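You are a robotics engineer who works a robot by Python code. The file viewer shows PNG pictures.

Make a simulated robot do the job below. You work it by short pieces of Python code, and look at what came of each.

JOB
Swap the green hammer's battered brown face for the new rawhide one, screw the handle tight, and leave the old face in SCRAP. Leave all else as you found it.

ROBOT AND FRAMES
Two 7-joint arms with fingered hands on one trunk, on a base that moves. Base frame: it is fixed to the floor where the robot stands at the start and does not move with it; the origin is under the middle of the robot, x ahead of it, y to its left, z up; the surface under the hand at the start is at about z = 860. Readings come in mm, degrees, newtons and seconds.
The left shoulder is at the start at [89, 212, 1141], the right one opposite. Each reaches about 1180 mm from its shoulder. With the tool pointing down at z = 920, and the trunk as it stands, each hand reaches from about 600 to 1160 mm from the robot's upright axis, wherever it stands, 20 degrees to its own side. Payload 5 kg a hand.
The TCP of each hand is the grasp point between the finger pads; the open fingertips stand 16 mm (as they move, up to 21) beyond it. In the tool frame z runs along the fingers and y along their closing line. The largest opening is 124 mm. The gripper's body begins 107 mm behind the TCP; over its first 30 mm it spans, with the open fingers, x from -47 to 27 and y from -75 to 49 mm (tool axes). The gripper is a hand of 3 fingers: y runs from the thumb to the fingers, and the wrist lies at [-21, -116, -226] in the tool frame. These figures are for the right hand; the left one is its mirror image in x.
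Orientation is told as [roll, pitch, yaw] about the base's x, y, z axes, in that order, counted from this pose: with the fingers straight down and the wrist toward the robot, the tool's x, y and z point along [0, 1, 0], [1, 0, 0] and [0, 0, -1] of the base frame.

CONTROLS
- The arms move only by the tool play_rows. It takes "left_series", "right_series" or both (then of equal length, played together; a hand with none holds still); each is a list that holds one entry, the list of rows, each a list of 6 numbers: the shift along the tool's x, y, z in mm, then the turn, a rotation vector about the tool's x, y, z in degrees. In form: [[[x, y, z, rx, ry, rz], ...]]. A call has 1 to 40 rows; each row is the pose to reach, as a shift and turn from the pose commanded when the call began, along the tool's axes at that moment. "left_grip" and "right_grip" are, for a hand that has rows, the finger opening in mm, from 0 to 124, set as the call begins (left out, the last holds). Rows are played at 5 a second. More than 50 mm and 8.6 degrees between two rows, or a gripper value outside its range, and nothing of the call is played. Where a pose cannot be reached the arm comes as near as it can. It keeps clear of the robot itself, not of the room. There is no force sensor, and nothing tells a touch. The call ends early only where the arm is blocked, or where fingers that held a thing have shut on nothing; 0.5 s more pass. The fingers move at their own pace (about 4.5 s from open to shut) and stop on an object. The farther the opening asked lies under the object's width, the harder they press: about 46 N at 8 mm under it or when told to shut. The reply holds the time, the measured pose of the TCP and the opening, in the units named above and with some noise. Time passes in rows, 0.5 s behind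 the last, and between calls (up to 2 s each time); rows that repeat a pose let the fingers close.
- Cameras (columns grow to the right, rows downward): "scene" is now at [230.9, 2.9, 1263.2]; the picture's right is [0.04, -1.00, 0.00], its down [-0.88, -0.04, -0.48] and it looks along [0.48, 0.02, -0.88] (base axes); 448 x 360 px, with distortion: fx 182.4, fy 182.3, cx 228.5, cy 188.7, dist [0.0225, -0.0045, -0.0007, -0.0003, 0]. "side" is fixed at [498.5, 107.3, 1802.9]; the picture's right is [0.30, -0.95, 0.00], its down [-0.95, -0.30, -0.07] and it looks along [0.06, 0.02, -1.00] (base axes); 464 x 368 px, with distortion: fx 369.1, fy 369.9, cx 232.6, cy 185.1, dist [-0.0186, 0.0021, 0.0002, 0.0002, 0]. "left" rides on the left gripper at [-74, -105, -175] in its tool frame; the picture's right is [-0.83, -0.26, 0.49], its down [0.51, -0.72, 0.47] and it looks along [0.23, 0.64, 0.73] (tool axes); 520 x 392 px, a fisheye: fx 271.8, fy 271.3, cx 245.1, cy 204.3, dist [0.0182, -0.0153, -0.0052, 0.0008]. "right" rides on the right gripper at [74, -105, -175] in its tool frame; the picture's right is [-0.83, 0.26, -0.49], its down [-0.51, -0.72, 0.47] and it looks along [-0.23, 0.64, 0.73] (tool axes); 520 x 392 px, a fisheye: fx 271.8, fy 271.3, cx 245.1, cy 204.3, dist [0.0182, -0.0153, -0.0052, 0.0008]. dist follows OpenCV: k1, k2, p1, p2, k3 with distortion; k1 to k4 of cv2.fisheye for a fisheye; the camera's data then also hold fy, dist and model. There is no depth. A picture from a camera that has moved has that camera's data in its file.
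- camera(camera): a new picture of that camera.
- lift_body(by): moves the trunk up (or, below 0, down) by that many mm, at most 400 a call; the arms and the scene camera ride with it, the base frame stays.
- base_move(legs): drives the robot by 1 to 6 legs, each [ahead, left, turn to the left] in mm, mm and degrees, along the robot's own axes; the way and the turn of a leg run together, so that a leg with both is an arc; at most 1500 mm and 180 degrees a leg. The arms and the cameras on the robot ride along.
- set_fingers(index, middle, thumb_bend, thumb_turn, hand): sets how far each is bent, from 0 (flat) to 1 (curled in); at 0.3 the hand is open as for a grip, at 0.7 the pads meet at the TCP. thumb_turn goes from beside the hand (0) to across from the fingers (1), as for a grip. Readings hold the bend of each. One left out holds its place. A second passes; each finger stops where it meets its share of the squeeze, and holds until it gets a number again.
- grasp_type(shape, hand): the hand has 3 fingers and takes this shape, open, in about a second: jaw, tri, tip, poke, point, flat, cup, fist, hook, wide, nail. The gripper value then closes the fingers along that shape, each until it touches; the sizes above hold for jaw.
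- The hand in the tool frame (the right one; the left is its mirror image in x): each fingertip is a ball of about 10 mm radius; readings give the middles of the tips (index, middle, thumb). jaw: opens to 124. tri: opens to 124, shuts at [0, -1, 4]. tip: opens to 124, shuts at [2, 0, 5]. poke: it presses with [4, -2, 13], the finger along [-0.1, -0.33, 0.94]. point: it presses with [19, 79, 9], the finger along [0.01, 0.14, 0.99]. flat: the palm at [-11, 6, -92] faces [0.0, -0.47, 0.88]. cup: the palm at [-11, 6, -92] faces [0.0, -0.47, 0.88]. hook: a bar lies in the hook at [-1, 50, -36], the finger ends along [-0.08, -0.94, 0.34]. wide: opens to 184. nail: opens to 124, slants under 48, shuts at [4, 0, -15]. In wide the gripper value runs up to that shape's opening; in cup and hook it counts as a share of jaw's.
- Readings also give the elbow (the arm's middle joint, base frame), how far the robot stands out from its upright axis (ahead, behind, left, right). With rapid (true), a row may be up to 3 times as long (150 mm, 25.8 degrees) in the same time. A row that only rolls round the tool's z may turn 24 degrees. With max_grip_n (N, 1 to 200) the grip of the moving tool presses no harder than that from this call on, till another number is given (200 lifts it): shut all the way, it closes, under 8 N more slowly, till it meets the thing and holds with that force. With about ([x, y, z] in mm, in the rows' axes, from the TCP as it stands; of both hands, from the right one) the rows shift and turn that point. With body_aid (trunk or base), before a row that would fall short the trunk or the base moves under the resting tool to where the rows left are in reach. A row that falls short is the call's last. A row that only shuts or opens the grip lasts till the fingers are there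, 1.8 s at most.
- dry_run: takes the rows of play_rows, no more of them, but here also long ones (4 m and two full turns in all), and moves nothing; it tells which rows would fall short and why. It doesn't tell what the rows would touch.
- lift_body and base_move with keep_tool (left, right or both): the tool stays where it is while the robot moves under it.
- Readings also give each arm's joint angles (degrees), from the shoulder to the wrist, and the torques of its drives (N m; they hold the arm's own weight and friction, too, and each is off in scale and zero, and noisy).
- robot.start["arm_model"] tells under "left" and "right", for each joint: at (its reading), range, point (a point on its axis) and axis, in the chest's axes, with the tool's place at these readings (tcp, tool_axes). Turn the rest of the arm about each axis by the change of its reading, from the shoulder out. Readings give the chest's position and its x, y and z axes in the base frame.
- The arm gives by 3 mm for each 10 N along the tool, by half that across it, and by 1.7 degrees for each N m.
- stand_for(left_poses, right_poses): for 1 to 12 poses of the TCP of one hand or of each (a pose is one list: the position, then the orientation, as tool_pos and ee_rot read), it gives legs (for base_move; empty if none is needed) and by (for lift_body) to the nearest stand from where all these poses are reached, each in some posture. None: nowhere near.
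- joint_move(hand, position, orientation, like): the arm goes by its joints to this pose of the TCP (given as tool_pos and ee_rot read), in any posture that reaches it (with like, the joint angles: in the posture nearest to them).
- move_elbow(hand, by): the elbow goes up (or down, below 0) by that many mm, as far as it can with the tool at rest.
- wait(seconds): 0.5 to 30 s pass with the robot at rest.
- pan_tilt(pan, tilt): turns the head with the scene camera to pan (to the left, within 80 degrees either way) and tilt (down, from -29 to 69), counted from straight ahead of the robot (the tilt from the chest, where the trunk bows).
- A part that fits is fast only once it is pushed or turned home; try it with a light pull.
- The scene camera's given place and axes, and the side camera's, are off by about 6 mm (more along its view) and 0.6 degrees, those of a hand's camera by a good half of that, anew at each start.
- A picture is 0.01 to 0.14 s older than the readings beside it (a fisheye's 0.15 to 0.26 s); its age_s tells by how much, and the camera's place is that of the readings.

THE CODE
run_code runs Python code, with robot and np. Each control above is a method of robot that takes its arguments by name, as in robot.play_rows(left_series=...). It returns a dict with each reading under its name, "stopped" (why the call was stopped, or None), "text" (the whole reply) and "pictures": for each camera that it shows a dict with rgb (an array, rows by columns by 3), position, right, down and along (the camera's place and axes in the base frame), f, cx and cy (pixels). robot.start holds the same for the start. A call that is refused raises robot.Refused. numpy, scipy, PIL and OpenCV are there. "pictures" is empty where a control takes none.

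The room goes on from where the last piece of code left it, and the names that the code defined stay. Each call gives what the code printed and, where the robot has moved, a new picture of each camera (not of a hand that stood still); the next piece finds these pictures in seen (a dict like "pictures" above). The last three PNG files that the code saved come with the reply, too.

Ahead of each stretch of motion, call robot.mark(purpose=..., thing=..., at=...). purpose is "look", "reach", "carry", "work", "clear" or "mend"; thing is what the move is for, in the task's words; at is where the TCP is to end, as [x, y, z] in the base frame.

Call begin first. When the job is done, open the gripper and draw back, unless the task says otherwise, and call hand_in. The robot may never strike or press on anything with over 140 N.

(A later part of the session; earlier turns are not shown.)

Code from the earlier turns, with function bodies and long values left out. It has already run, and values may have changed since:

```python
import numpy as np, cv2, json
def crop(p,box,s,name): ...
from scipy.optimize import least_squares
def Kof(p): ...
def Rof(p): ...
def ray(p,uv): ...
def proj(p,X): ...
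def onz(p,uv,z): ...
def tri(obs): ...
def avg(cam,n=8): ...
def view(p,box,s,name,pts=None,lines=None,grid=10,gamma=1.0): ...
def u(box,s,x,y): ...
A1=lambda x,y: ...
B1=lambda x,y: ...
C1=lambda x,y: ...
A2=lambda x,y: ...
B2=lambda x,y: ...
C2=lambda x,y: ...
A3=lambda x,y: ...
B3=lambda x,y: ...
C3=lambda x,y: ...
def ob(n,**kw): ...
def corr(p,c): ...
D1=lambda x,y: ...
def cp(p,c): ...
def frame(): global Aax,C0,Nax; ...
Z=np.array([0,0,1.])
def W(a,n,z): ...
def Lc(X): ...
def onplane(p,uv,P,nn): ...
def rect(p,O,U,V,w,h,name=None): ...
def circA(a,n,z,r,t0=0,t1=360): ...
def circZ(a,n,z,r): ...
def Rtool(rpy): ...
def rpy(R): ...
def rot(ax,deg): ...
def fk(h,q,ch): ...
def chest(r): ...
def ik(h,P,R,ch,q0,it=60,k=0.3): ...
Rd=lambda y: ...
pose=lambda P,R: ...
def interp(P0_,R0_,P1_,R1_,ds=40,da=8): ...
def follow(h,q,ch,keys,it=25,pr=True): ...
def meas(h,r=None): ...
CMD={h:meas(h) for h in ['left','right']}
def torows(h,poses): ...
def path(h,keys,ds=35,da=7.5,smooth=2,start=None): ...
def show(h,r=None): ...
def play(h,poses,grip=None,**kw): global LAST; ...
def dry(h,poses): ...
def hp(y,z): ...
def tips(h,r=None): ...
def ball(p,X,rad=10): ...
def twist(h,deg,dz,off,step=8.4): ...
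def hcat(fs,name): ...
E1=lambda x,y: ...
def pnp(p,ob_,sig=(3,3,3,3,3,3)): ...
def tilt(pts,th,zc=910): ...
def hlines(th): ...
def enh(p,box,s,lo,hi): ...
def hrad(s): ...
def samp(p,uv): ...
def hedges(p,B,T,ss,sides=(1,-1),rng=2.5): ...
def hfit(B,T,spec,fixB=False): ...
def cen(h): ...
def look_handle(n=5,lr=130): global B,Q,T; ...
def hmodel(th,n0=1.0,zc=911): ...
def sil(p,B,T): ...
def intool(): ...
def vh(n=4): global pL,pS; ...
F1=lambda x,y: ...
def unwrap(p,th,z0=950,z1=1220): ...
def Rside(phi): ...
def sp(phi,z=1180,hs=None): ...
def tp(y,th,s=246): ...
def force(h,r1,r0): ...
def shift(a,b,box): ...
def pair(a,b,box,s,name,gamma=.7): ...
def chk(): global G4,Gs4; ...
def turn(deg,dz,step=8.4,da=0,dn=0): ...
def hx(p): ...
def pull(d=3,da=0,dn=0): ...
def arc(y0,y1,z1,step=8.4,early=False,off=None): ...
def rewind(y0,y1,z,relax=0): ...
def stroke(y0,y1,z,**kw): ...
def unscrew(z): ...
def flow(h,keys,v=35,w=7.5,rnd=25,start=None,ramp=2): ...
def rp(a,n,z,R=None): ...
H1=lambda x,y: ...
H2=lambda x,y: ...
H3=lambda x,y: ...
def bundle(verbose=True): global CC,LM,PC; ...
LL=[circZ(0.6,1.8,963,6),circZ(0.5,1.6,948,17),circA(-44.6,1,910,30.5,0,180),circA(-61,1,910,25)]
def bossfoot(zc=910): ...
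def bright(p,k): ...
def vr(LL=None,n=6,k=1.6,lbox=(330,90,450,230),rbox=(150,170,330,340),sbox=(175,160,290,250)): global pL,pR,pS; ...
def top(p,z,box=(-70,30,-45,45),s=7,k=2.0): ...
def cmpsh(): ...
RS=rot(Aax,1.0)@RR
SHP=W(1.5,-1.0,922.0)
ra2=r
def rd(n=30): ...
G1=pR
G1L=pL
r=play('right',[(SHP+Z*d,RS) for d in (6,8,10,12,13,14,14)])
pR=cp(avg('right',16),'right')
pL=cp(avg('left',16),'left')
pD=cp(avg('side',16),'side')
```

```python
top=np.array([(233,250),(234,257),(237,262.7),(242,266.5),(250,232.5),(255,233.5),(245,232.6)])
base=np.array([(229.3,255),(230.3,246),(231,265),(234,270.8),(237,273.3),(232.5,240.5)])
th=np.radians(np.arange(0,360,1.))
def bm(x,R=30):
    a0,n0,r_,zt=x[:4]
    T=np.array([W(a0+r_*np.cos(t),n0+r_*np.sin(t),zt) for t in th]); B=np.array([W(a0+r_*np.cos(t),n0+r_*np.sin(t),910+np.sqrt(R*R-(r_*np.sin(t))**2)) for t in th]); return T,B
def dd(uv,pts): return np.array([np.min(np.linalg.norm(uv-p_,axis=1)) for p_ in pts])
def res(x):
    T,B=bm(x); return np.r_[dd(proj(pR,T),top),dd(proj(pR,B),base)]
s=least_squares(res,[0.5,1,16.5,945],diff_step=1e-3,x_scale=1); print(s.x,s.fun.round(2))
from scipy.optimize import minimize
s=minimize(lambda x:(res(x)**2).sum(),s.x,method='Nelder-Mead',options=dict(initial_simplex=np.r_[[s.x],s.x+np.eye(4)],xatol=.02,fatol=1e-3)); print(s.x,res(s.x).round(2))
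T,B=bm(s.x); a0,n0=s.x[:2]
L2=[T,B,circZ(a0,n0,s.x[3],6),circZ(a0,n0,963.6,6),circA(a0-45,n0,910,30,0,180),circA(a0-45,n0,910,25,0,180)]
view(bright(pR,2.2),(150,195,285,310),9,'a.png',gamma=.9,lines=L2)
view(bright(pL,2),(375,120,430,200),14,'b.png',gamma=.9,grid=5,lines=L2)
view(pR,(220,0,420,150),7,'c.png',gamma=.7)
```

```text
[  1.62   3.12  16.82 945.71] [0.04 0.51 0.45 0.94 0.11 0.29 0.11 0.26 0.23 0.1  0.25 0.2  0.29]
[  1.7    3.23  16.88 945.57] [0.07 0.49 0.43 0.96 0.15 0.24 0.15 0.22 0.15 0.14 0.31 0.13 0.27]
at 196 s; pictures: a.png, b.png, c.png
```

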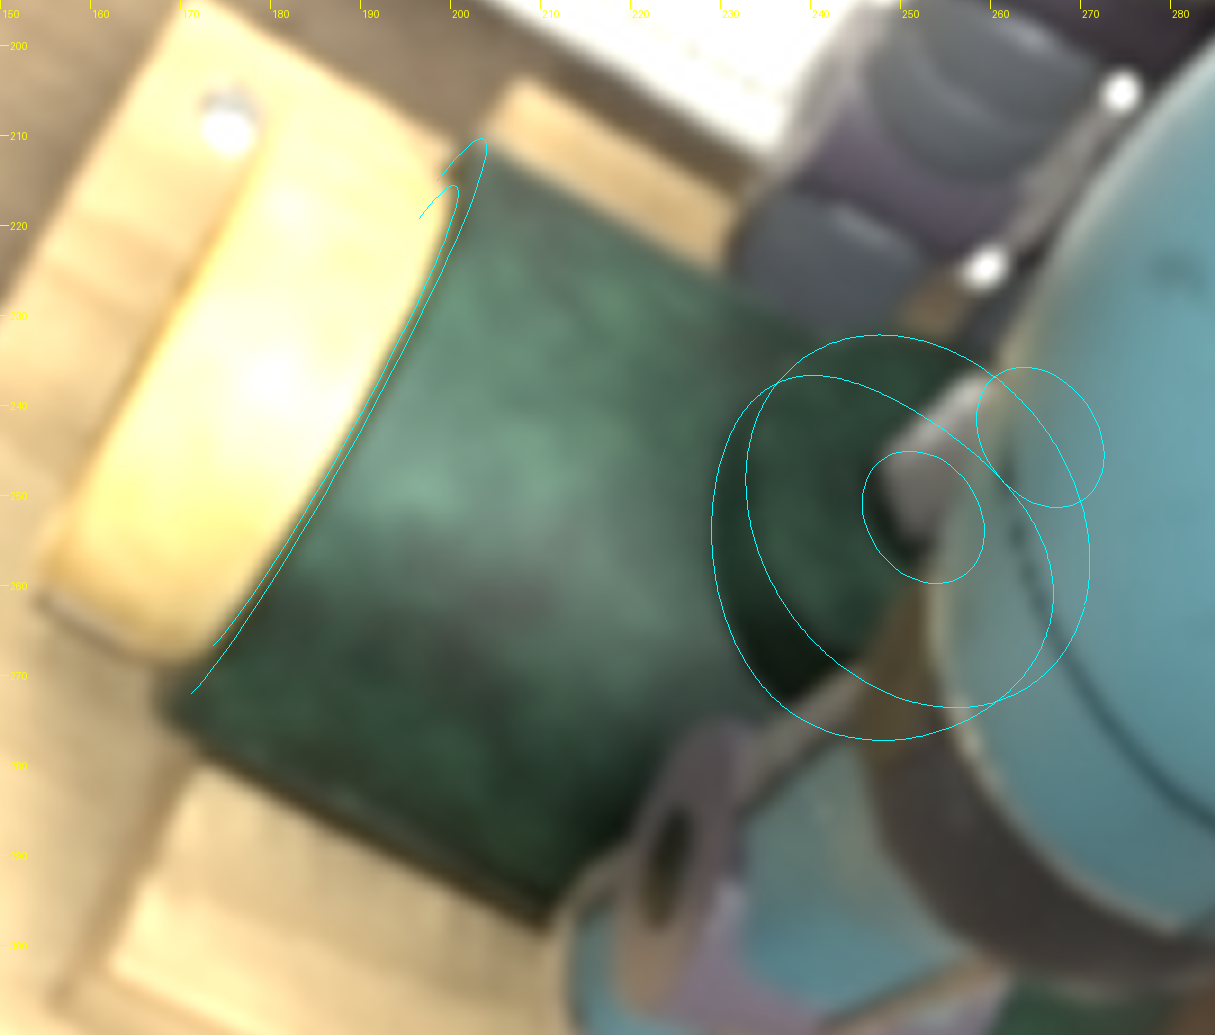

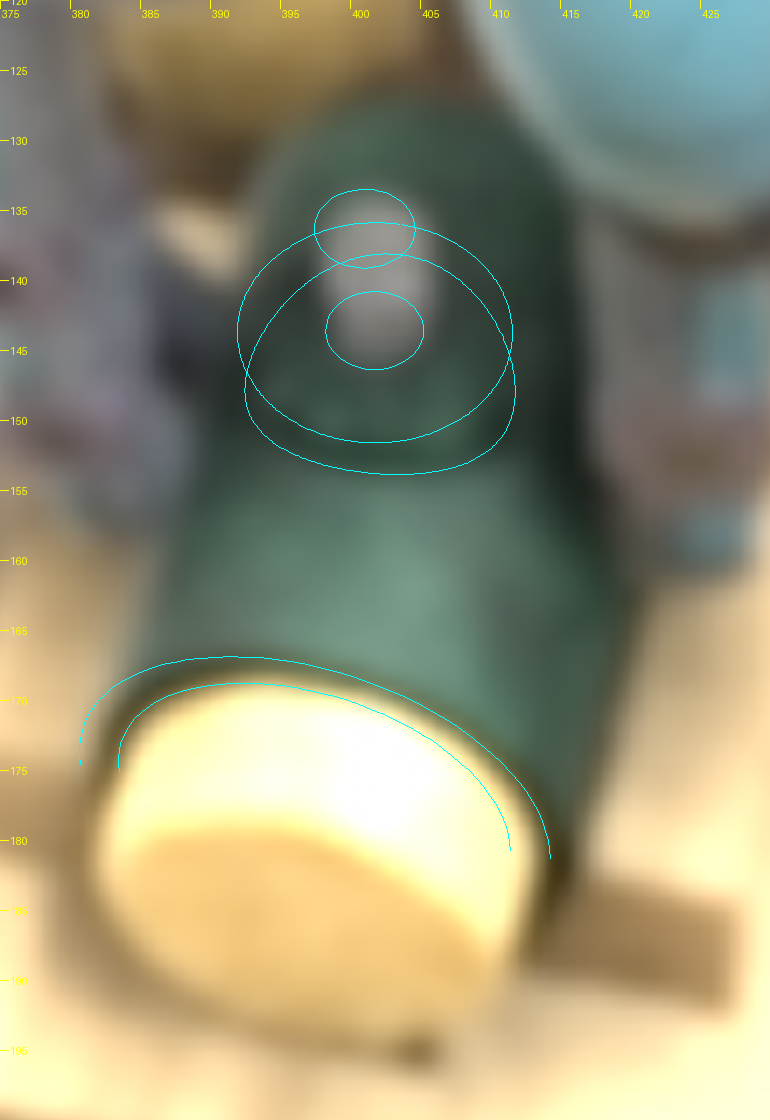

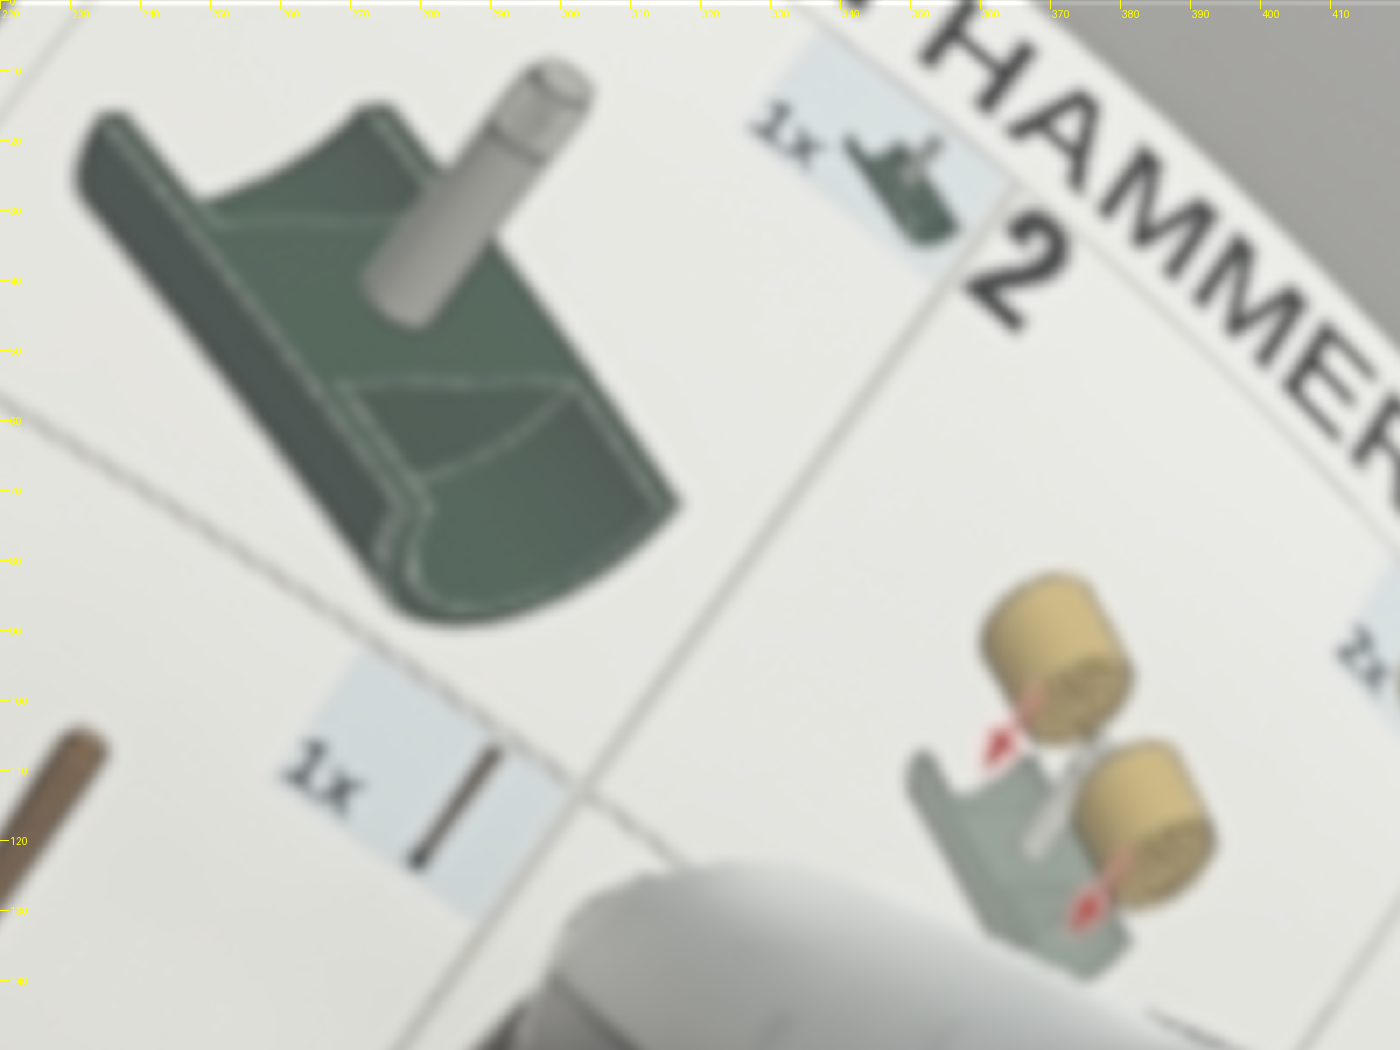

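```python
P1=W(1.5,1,982)
robot.mark(purpose='mend',thing="upper shell of the green hammer's head",at=list(P1))
r=play('right',[(CMD['right'][0],RS)]+flow('right',[(P1,RS)],v=16,rnd=0),grip=75)
rup=r; force('right',r,ra2)
r=robot.grasp_type(shape='tip',hand='right'); LAST=r
print(r['right_fingertips'],r['right_width'],r['right_bend'],r['stopped'])
vr(L2,lbox=(310,50,470,230))
```

```text
right t 199.1 stop None loc [  0.93   2.43 981.1 ] rpy [0.2, -0.9, 15.5] d [-0.57  1.43 -0.9 ] drot [0.17 0.15 0.  ] w 88.9
   tips [[9.4, 47.1, 4.8], [-16.7, 47.7, 5.3], [0.2, -61.1, 4.0]] q [126.0, 20.4, -82.4, 131.7, -120.6, 97.4, -87.9] tq [35.13, 3.17, 17.21, -1.06, -1.62, -0.21, 0.17] chest [71.3, -1.0, 1150.1]
dtq [ 0.58  1.67  1.3  -1.6  -0.31 -0.18  0.24] F(a,n,z) by hand [-0.93  1.09  1.11] Mz(tool) 0.21
[[0.1, 68.0, 4.4], [-13.3, -4.0, -53.7], [0.6, -71.5, 2.1]] 115.7 [0.32, 0.92, 0.32, 0.99] None
at 202 s; pictures: scene, right, side, a.png, b.png, c.png
```

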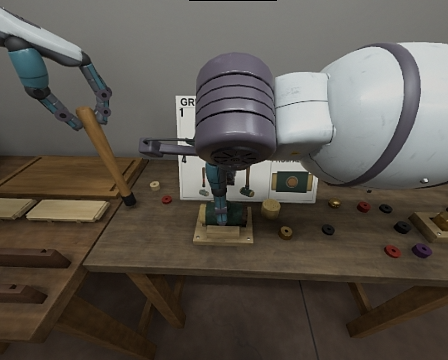

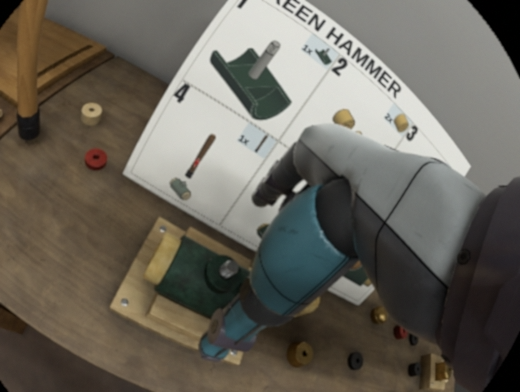

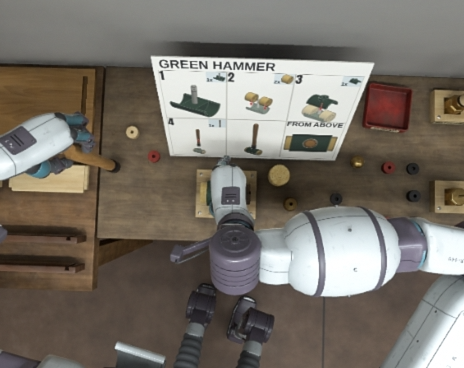

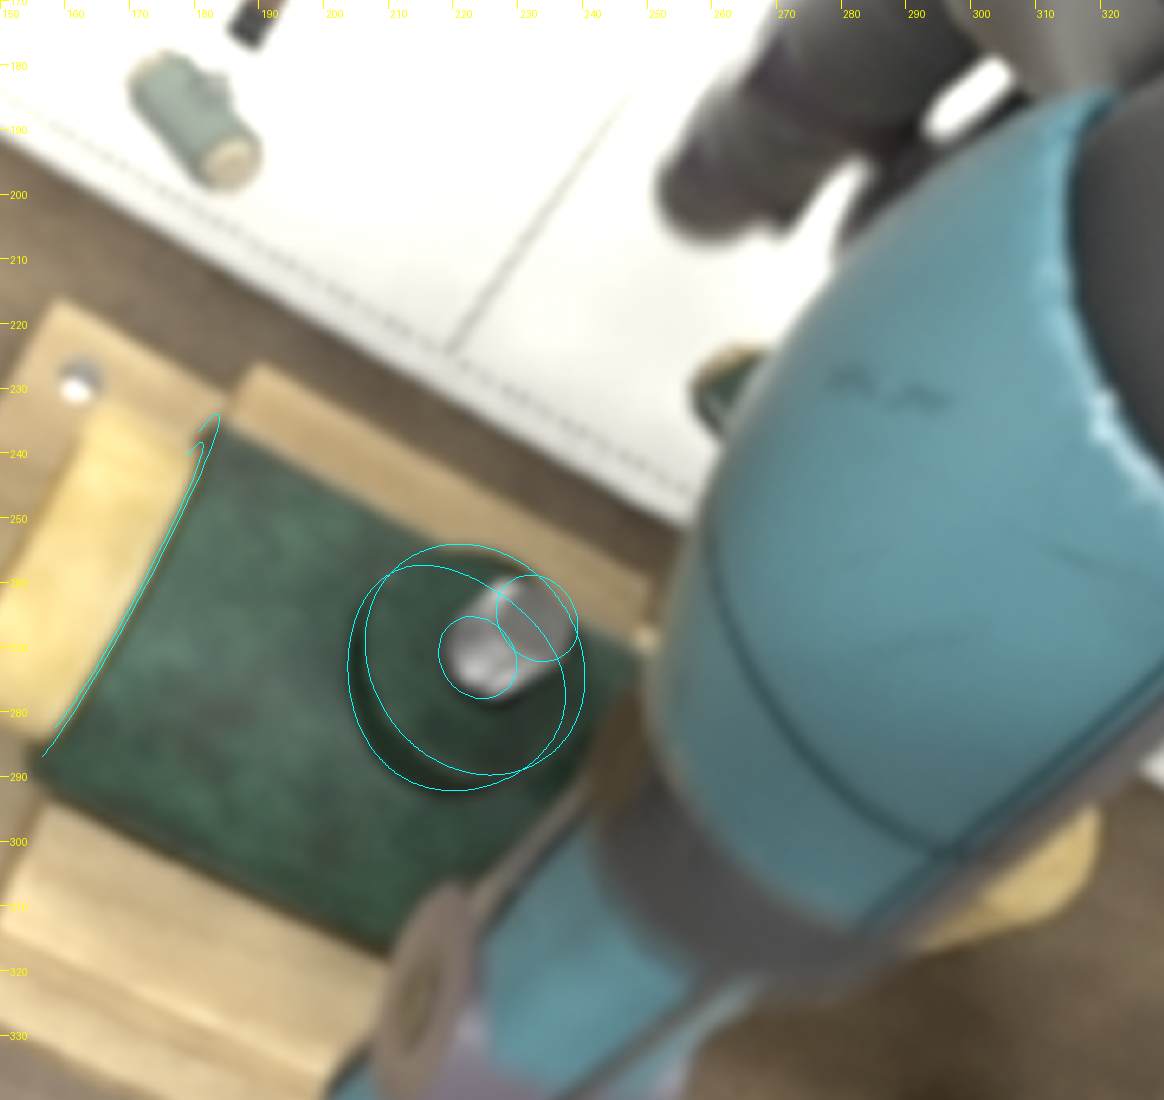

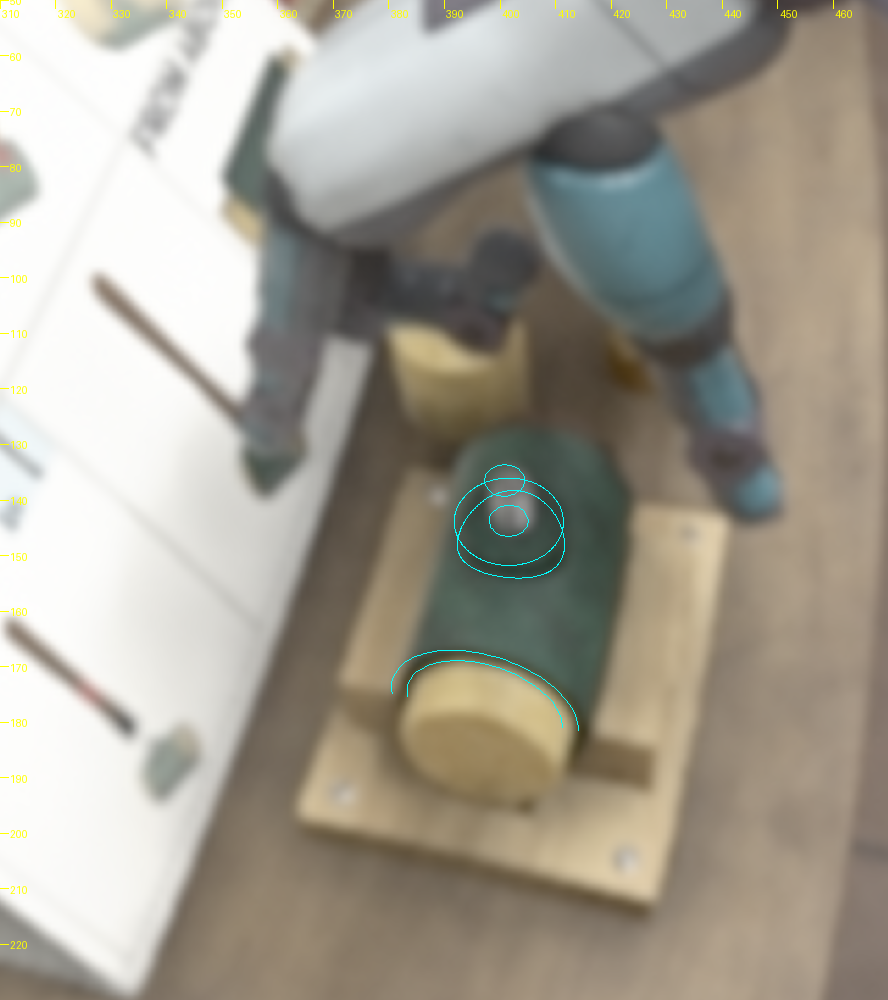

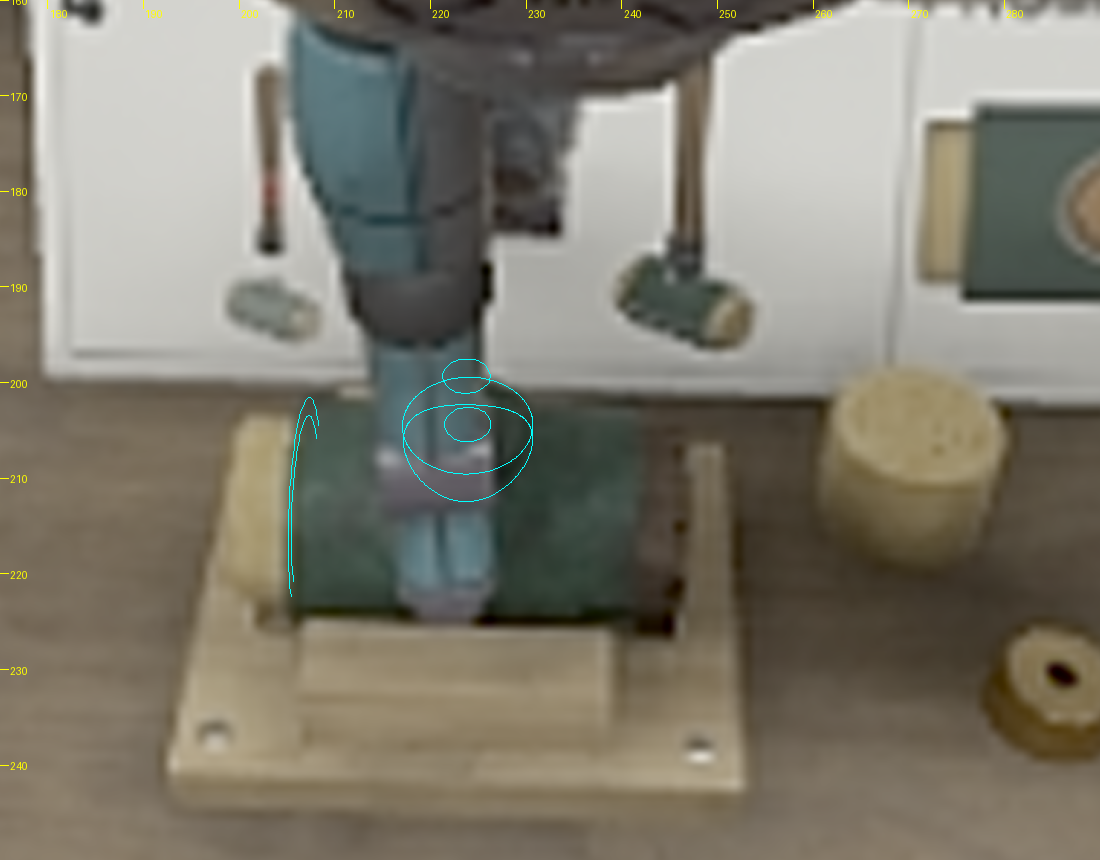

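```python
BP=W(2.6,1.5,948.8)
robot.mark(purpose='reach',thing="boss of the hammer's upper shell",at=list(BP))
ps=flow('right',[(BP,RS)],v=3.0,rnd=0); print(len(ps))
r=play('right',ps+[ps[-1]],grip=44,max_grip_n=30)
rf=r; force('right',r,ra2); print([Lc(t).round(1) for t in tips('right')])
def ballL(p,c,r_):
    d=c-np.array(p['position']); d/=np.linalg.norm(d); u=np.cross(d,Z); u/=np.linalg.norm(u); v=np.cross(d,u)
    return [c+r_*(np.cos(t)*u+np.sin(t)*v) for t in np.linspace(0,2*np.pi,40)]
def vb():
    global pR,pL
    pR=cp(avg('right',10),'right'); pL=cp(avg('left',10),'left'); t=tips('right')
    view(bright(pR,2.2),(190,195,310,320),9,'a.png',gamma=.9,lines=L2+[ballL(pR,t[0],10),ballL(pR,t[2],10)])
    view(bright(pL,2),(370,105,435,185),13,'b.png',gamma=.9,grid=5,lines=L2+[ballL(pL,t[0],10),ballL(pL,t[2],10)])
vb()
```

```text
14
right t 206.5 stop None loc [  1.84   2.7  949.  ] rpy [0.2, -0.8, 15.6] d [-0.76  1.2   0.2 ] drot [0.14 0.25 0.1 ] w 45.5
   tips [[0.5, 31.9, 5.4], [-13.3, -3.7, -56.6], [-0.1, -32.6, 3.5]] q [123.7, 20.7, -85.4, 132.1, -124.6, 96.2, -87.2] tq [36.25, 3.28, 17.07, -0.68, -1.68, -0.15, -0.07] chest [71.4, -1.1, 1150.1]
dtq [ 1.7   1.78  1.16 -1.22 -0.37 -0.12  0.  ] F(a,n,z) by hand [-0.04  1.18  1.64] Mz(tool) -0.05
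[array([  1.3,  34.7, 944. ]), array([  15.3,   -1.8, 1005.5]), array([  2. , -29.8, 945. ])]
at 207 s; pictures: scene, right, side, a.png, b.png
```

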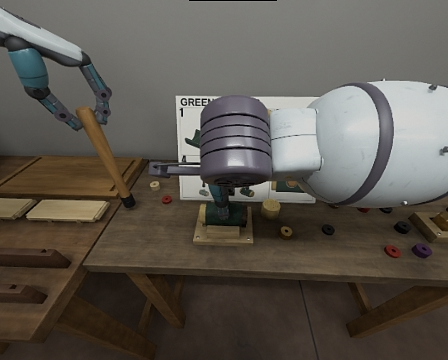

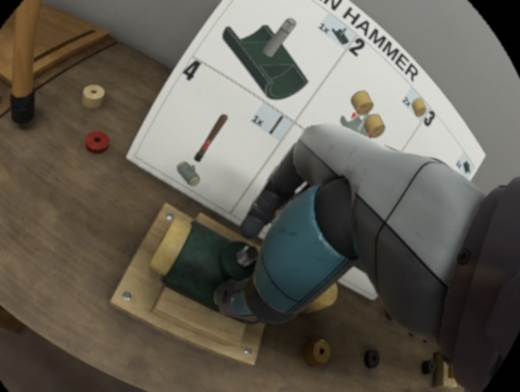

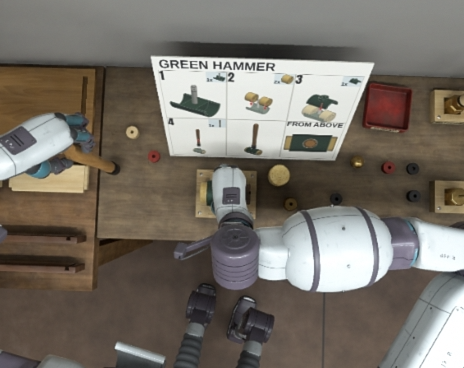

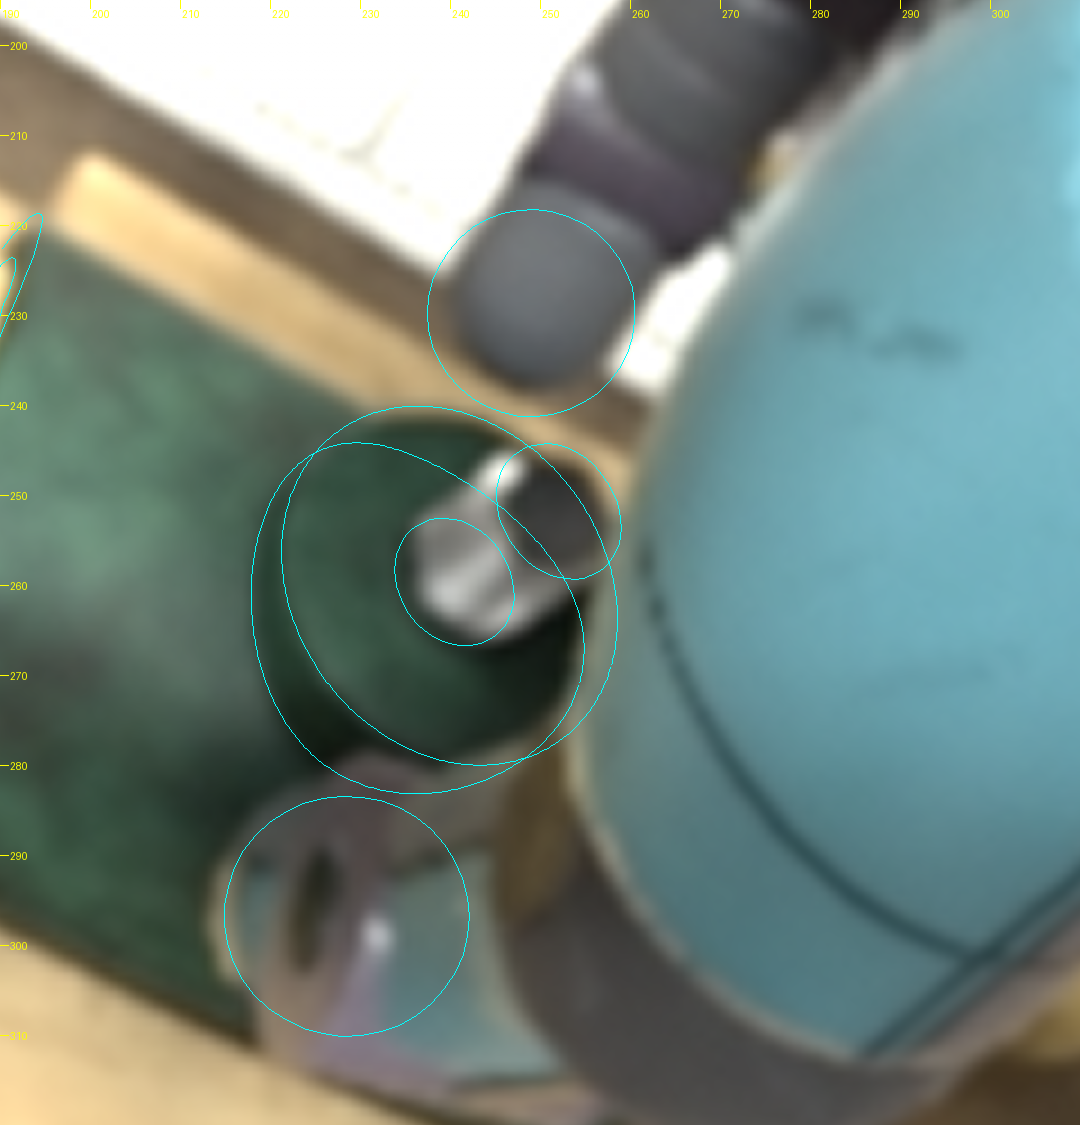

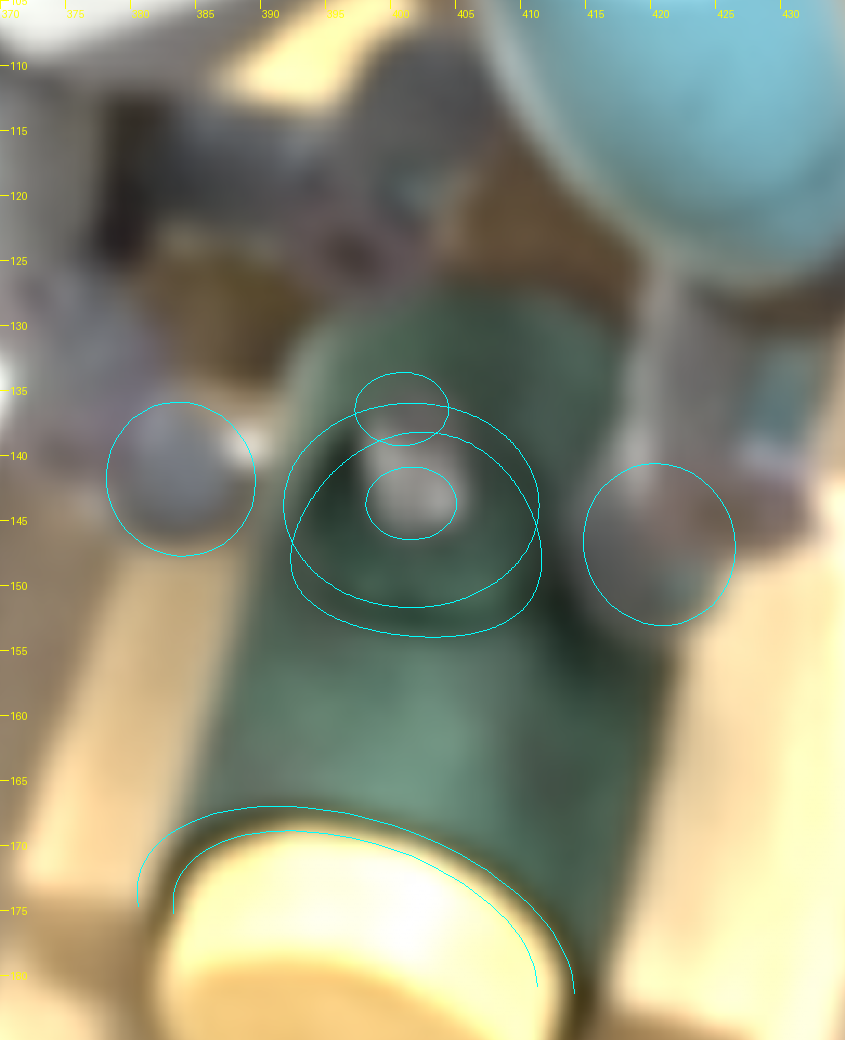

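```python
BP=W(2.4,1.3,946.9)
r=play('right',[(BP,RS)]*9,grip=0,max_grip_n=35)
rb=r; force('right',r,rf); print([Lc(t).round(1) for t in tips('right')], r['right_bend']); vb(); Gsh=pR; GshL=pL
```

```text
right t 208.8 stop None loc [  2.12   2.21 946.2 ] rpy [0.2, -0.9, 15.6] d [-0.28  0.91 -0.7 ] drot [0.17 0.15 0.1 ] w 23.1
   tips [[3.7, 19.4, 5.2], [-13.0, -5.1, -67.6], [-1.4, -27.3, 3.0]] q [123.5, 20.7, -85.6, 132.2, -124.9, 96.1, -87.1] tq [36.5, 3.36, 16.57, -0.32, -1.83, 0.55, 0.09] chest [71.3, -0.8, 1150.1]
dtq [ 0.25  0.08 -0.5   0.36 -0.15  0.7   0.16] F(a,n,z) by hand [ 1.89 -0.    0.66] Mz(tool) 0.29
[array([ -1.6,  21.7, 941.3]), array([  15.4,   -3.9, 1013.7]), array([  3.6, -25. , 942.8])] [0.63, 0.99, 0.6, 1.0]
at 209 s; pictures: scene, right, side, a.png, b.png
```

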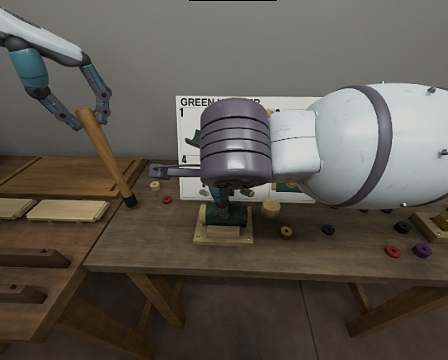

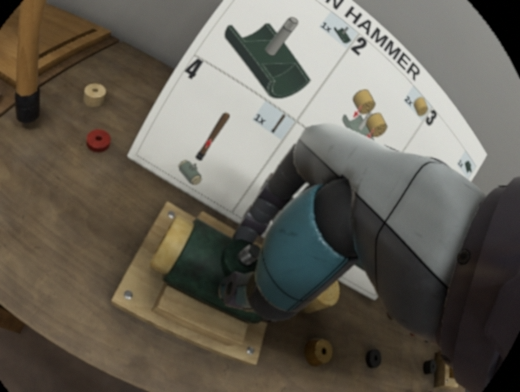

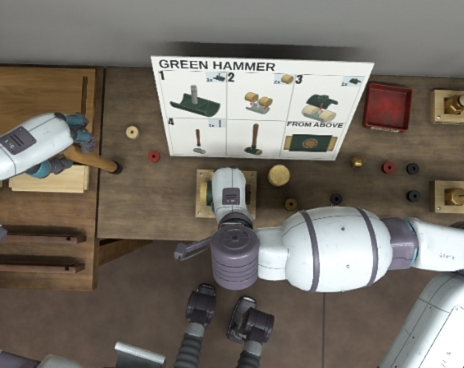

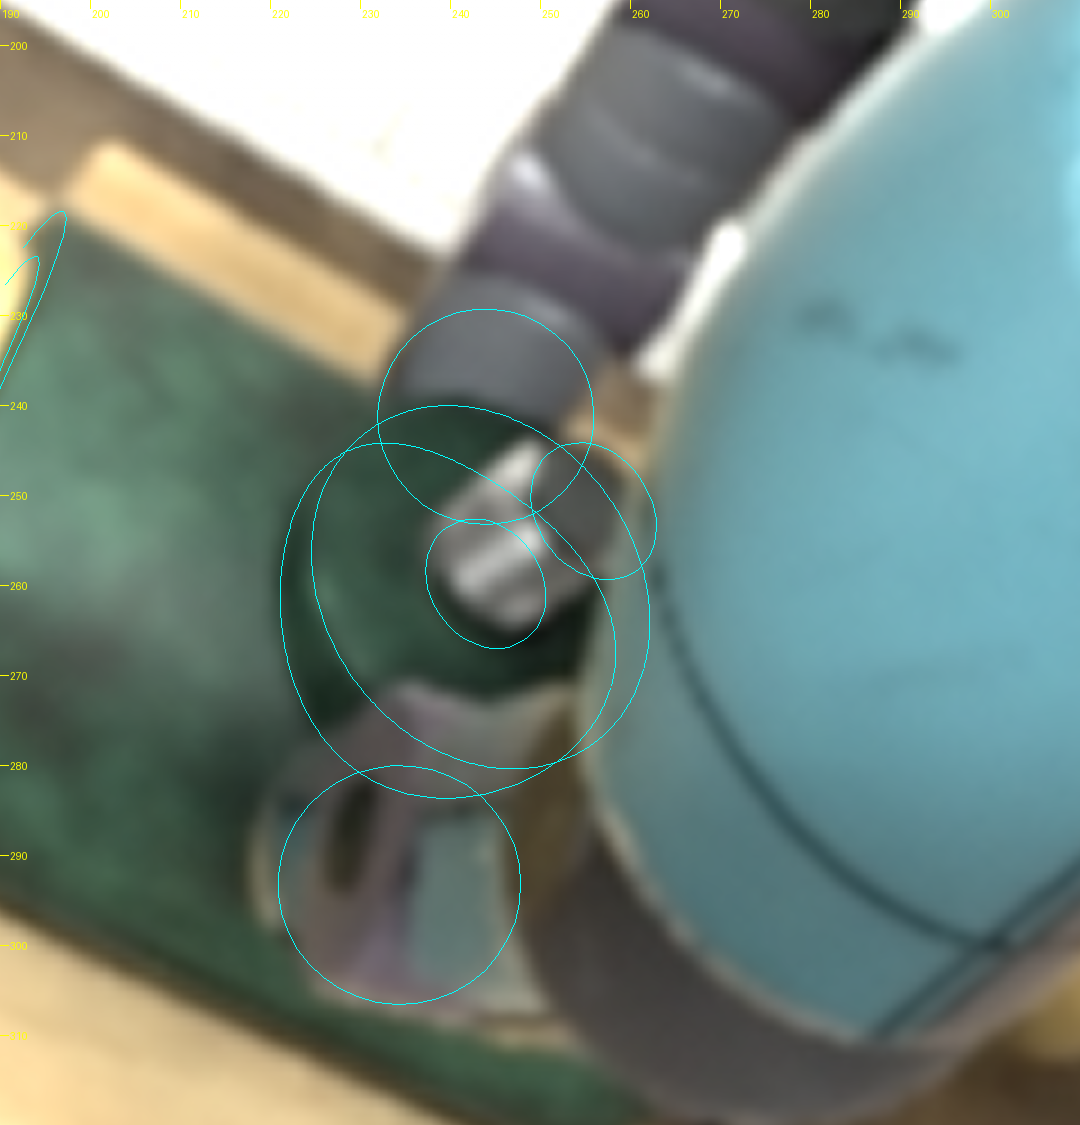

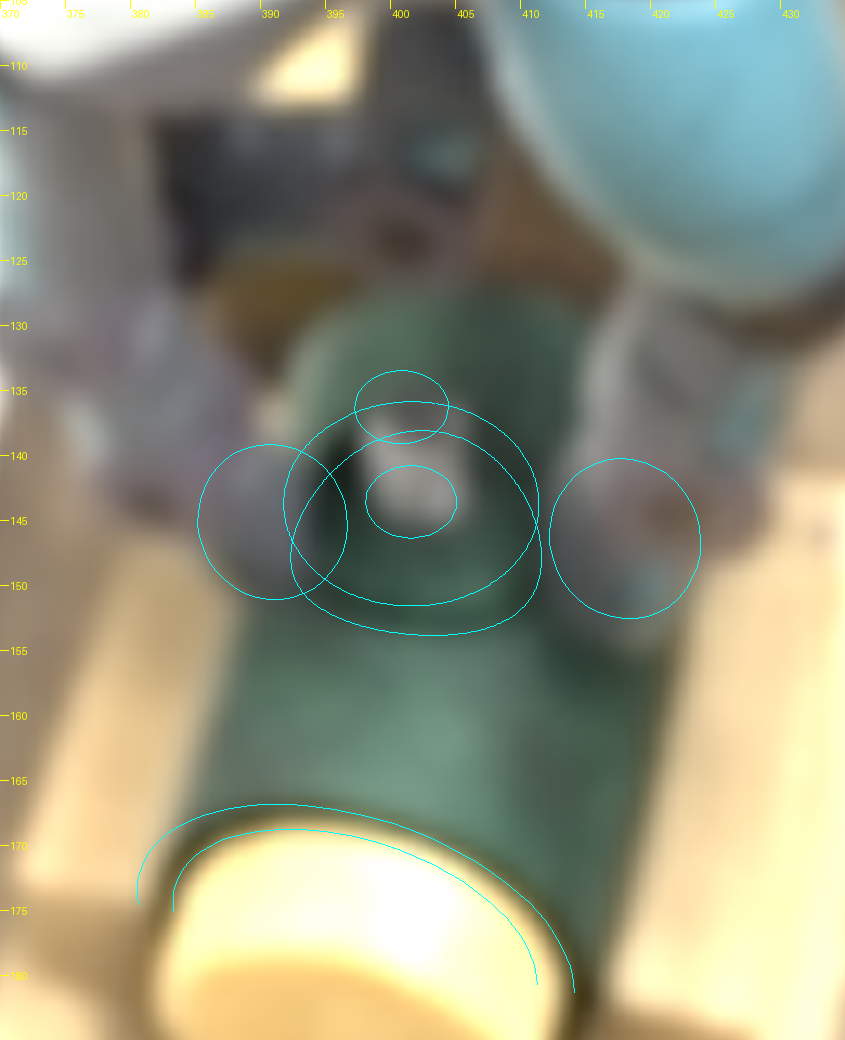

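```python
robot.mark(purpose='carry',thing="upper shell of the green hammer's head",at=list(BP+Z*45))
r=play('right',[(BP+Z*d,RS) for d in (1,2,3,4,5,5)])
force('right',r,rf); print([Lc(t).round(1) for t in tips('right')], r['right_bend'])
def cmp2():
    global pR,pL
    pR=cp(avg('right',8),'right'); pL=cp(avg('left',8),'left')
    print('hand',shift(GshL,pL,(356,90,385,115)),'shellend',shift(GshL,pL,(386,163,410,174)),'face',shift(GshL,pL,(383,180,410,198)),'plate',shift(GshL,pL,(415,197,432,216)))
    print('right cam boss',shift(Gsh,pR,(217,245,230,272)),'stud',shift(Gsh,pR,(235,245,255,268)),'screw',shift(Gsh,pR,(163,209,178,224)))
    pair(bright(Gsh,1.6),bright(pR,1.6),(140,195,270,330),5.5,'a.png',gamma=.8); pair(GshL,pL,(360,100,440,210),9,'b.png',gamma=.6)
cmp2()
```

```text
right t 210.5 stop None loc [  1.81   2.6  948.8 ] rpy [0.2, -0.9, 15.8] d [-0.59  1.3  -3.1 ] drot [0.17 0.15 0.3 ] w 21.3
   tips [[2.8, 19.8, 5.4], [-12.7, -3.0, -70.5], [-0.1, -27.4, 3.2]] q [123.7, 20.7, -85.3, 132.2, -124.5, 96.1, -87.4] tq [39.08, 4.31, 19.38, -1.41, -2.53, 0.62, 0.06] chest [71.6, -0.6, 1150.1]
dtq [ 2.83  1.03  2.31 -0.73 -0.85  0.77  0.13] F(a,n,z) by hand [2.69 0.68 5.88] Mz(tool) 0.20
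[array([ -1.1,  22.5, 943.7]), array([  14.8,   -1.4, 1019.2]), array([  2. , -24.7, 945.2])] [0.63, 1.0, 0.59, 1.0]
hand [-0.52 -1.21] shellend [-0.87 -0.74] face [-0.19 -0.  ] plate [ 0.12 -0.  ]
right cam boss [-0.06 -0.17] stud [-1.75  1.61] screw [-0.65  0.8 ]
at 210 s; pictures: scene, side, a.png, b.png
```

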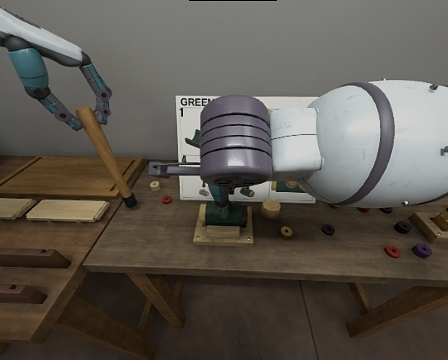

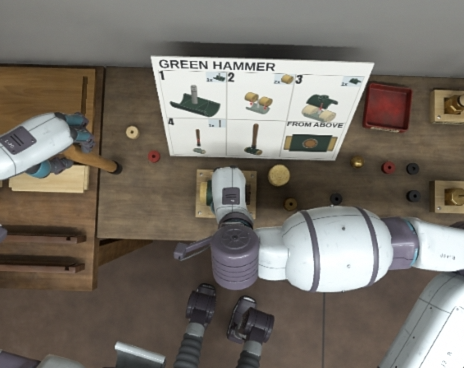

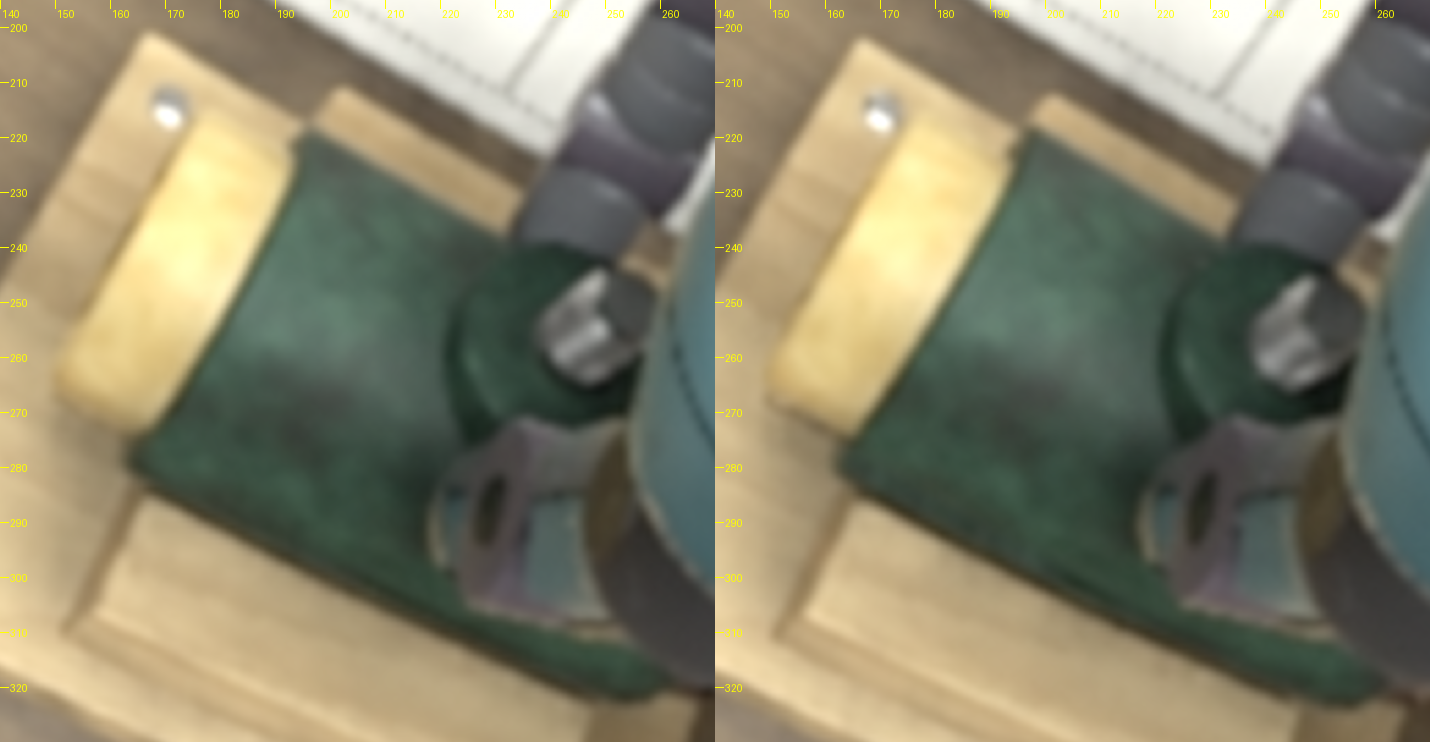

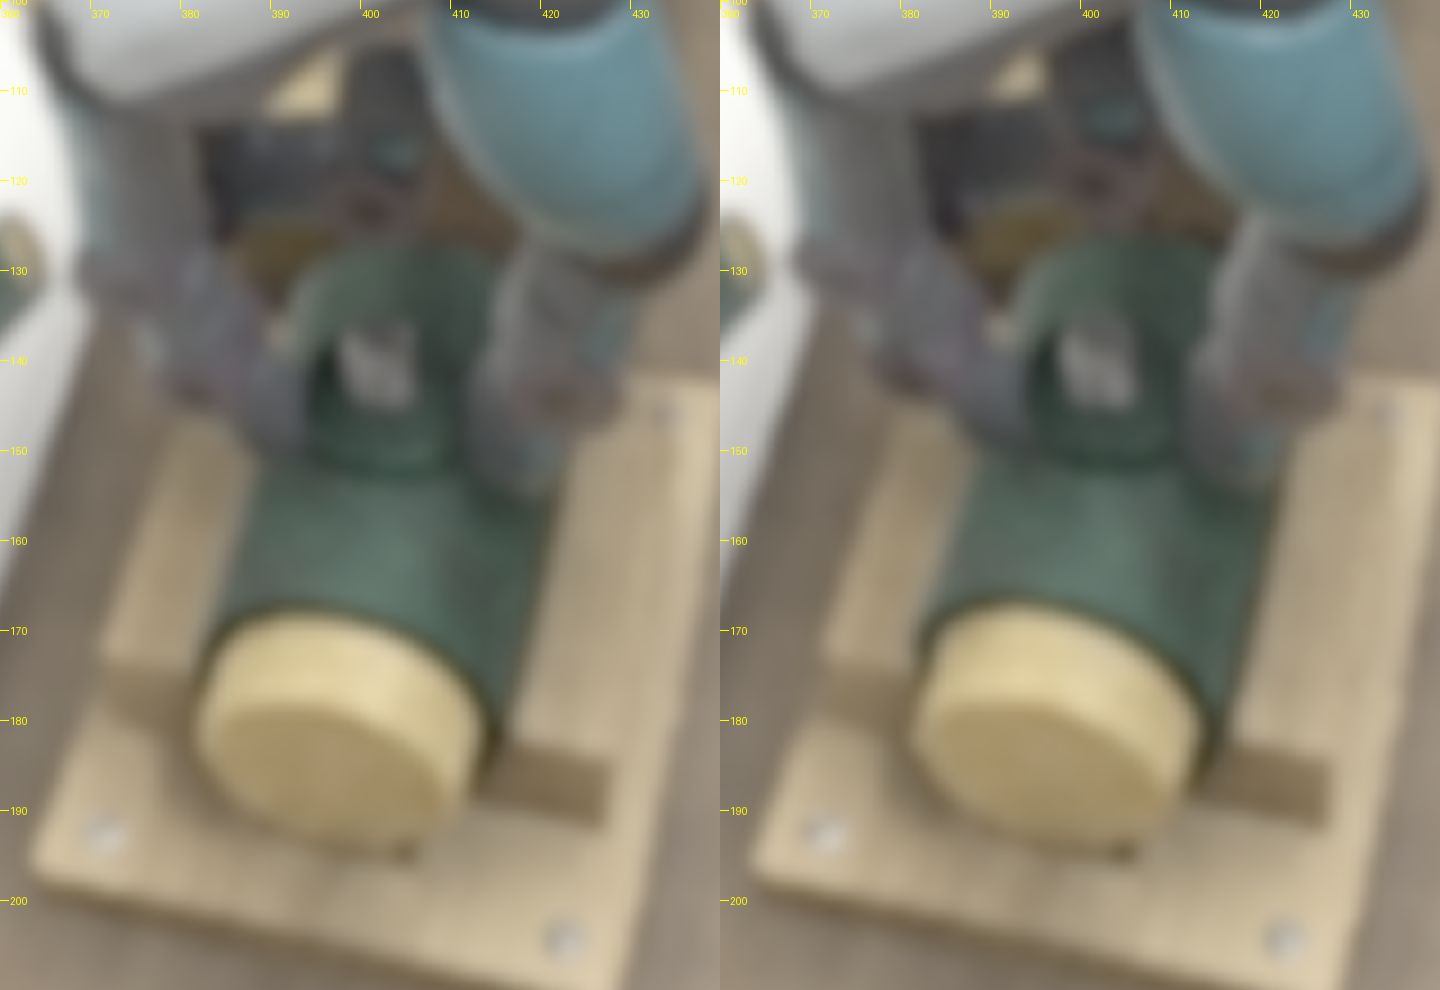

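```python
ps=flow('right',[(BP+Z*46,RS)],v=4.5,rnd=0)
r=play('right',ps+[ps[-1]])
force('right',r,rf); print([Lc(t).round(1) for t in tips('right')], r['right_bend']); cmp2()
pS=cp(avg('scene',8),'scene'); view(pS,(175,160,290,250),10,'c.png',gamma=.6)
```

```text
right t 213.5 stop None loc [  2.19   3.22 991.6 ] rpy [0.2, -1.0, 15.4] d [-0.21  1.92 -1.3 ] drot [ 0.19  0.05 -0.1 ] w 20.6
   tips [[2.8, 19.8, 5.4], [-12.7, -3.0, -70.5], [2.1, -26.2, 3.3]] q [126.6, 20.5, -81.5, 131.4, -119.5, 97.7, -88.3] tq [39.03, 3.77, 18.88, -2.6, -2.42, -0.14, 0.04] chest [71.7, -1.0, 1150.1]
dtq [ 2.78  0.49  1.81 -1.92 -0.74  0.01  0.11] F(a,n,z) by hand [0.06 1.69 3.57] Mz(tool) 0.05
[array([ -0.6,  23.1, 986.6]), array([  15.1,   -1. , 1062. ]), array([  0. , -22.9, 987.9])] [0.63, 1.0, 0.6, 1.0]
hand [10.29 15.03] shellend [-4.13 -0.81] face [-2.1  1.3] plate [-0.17 -0.01]
right cam boss [-1.31 -1.94] stud [  1.12 -16.51] screw [1.52 3.04]
at 214 s; pictures: scene, right, side, a.png, b.png, c.png
```

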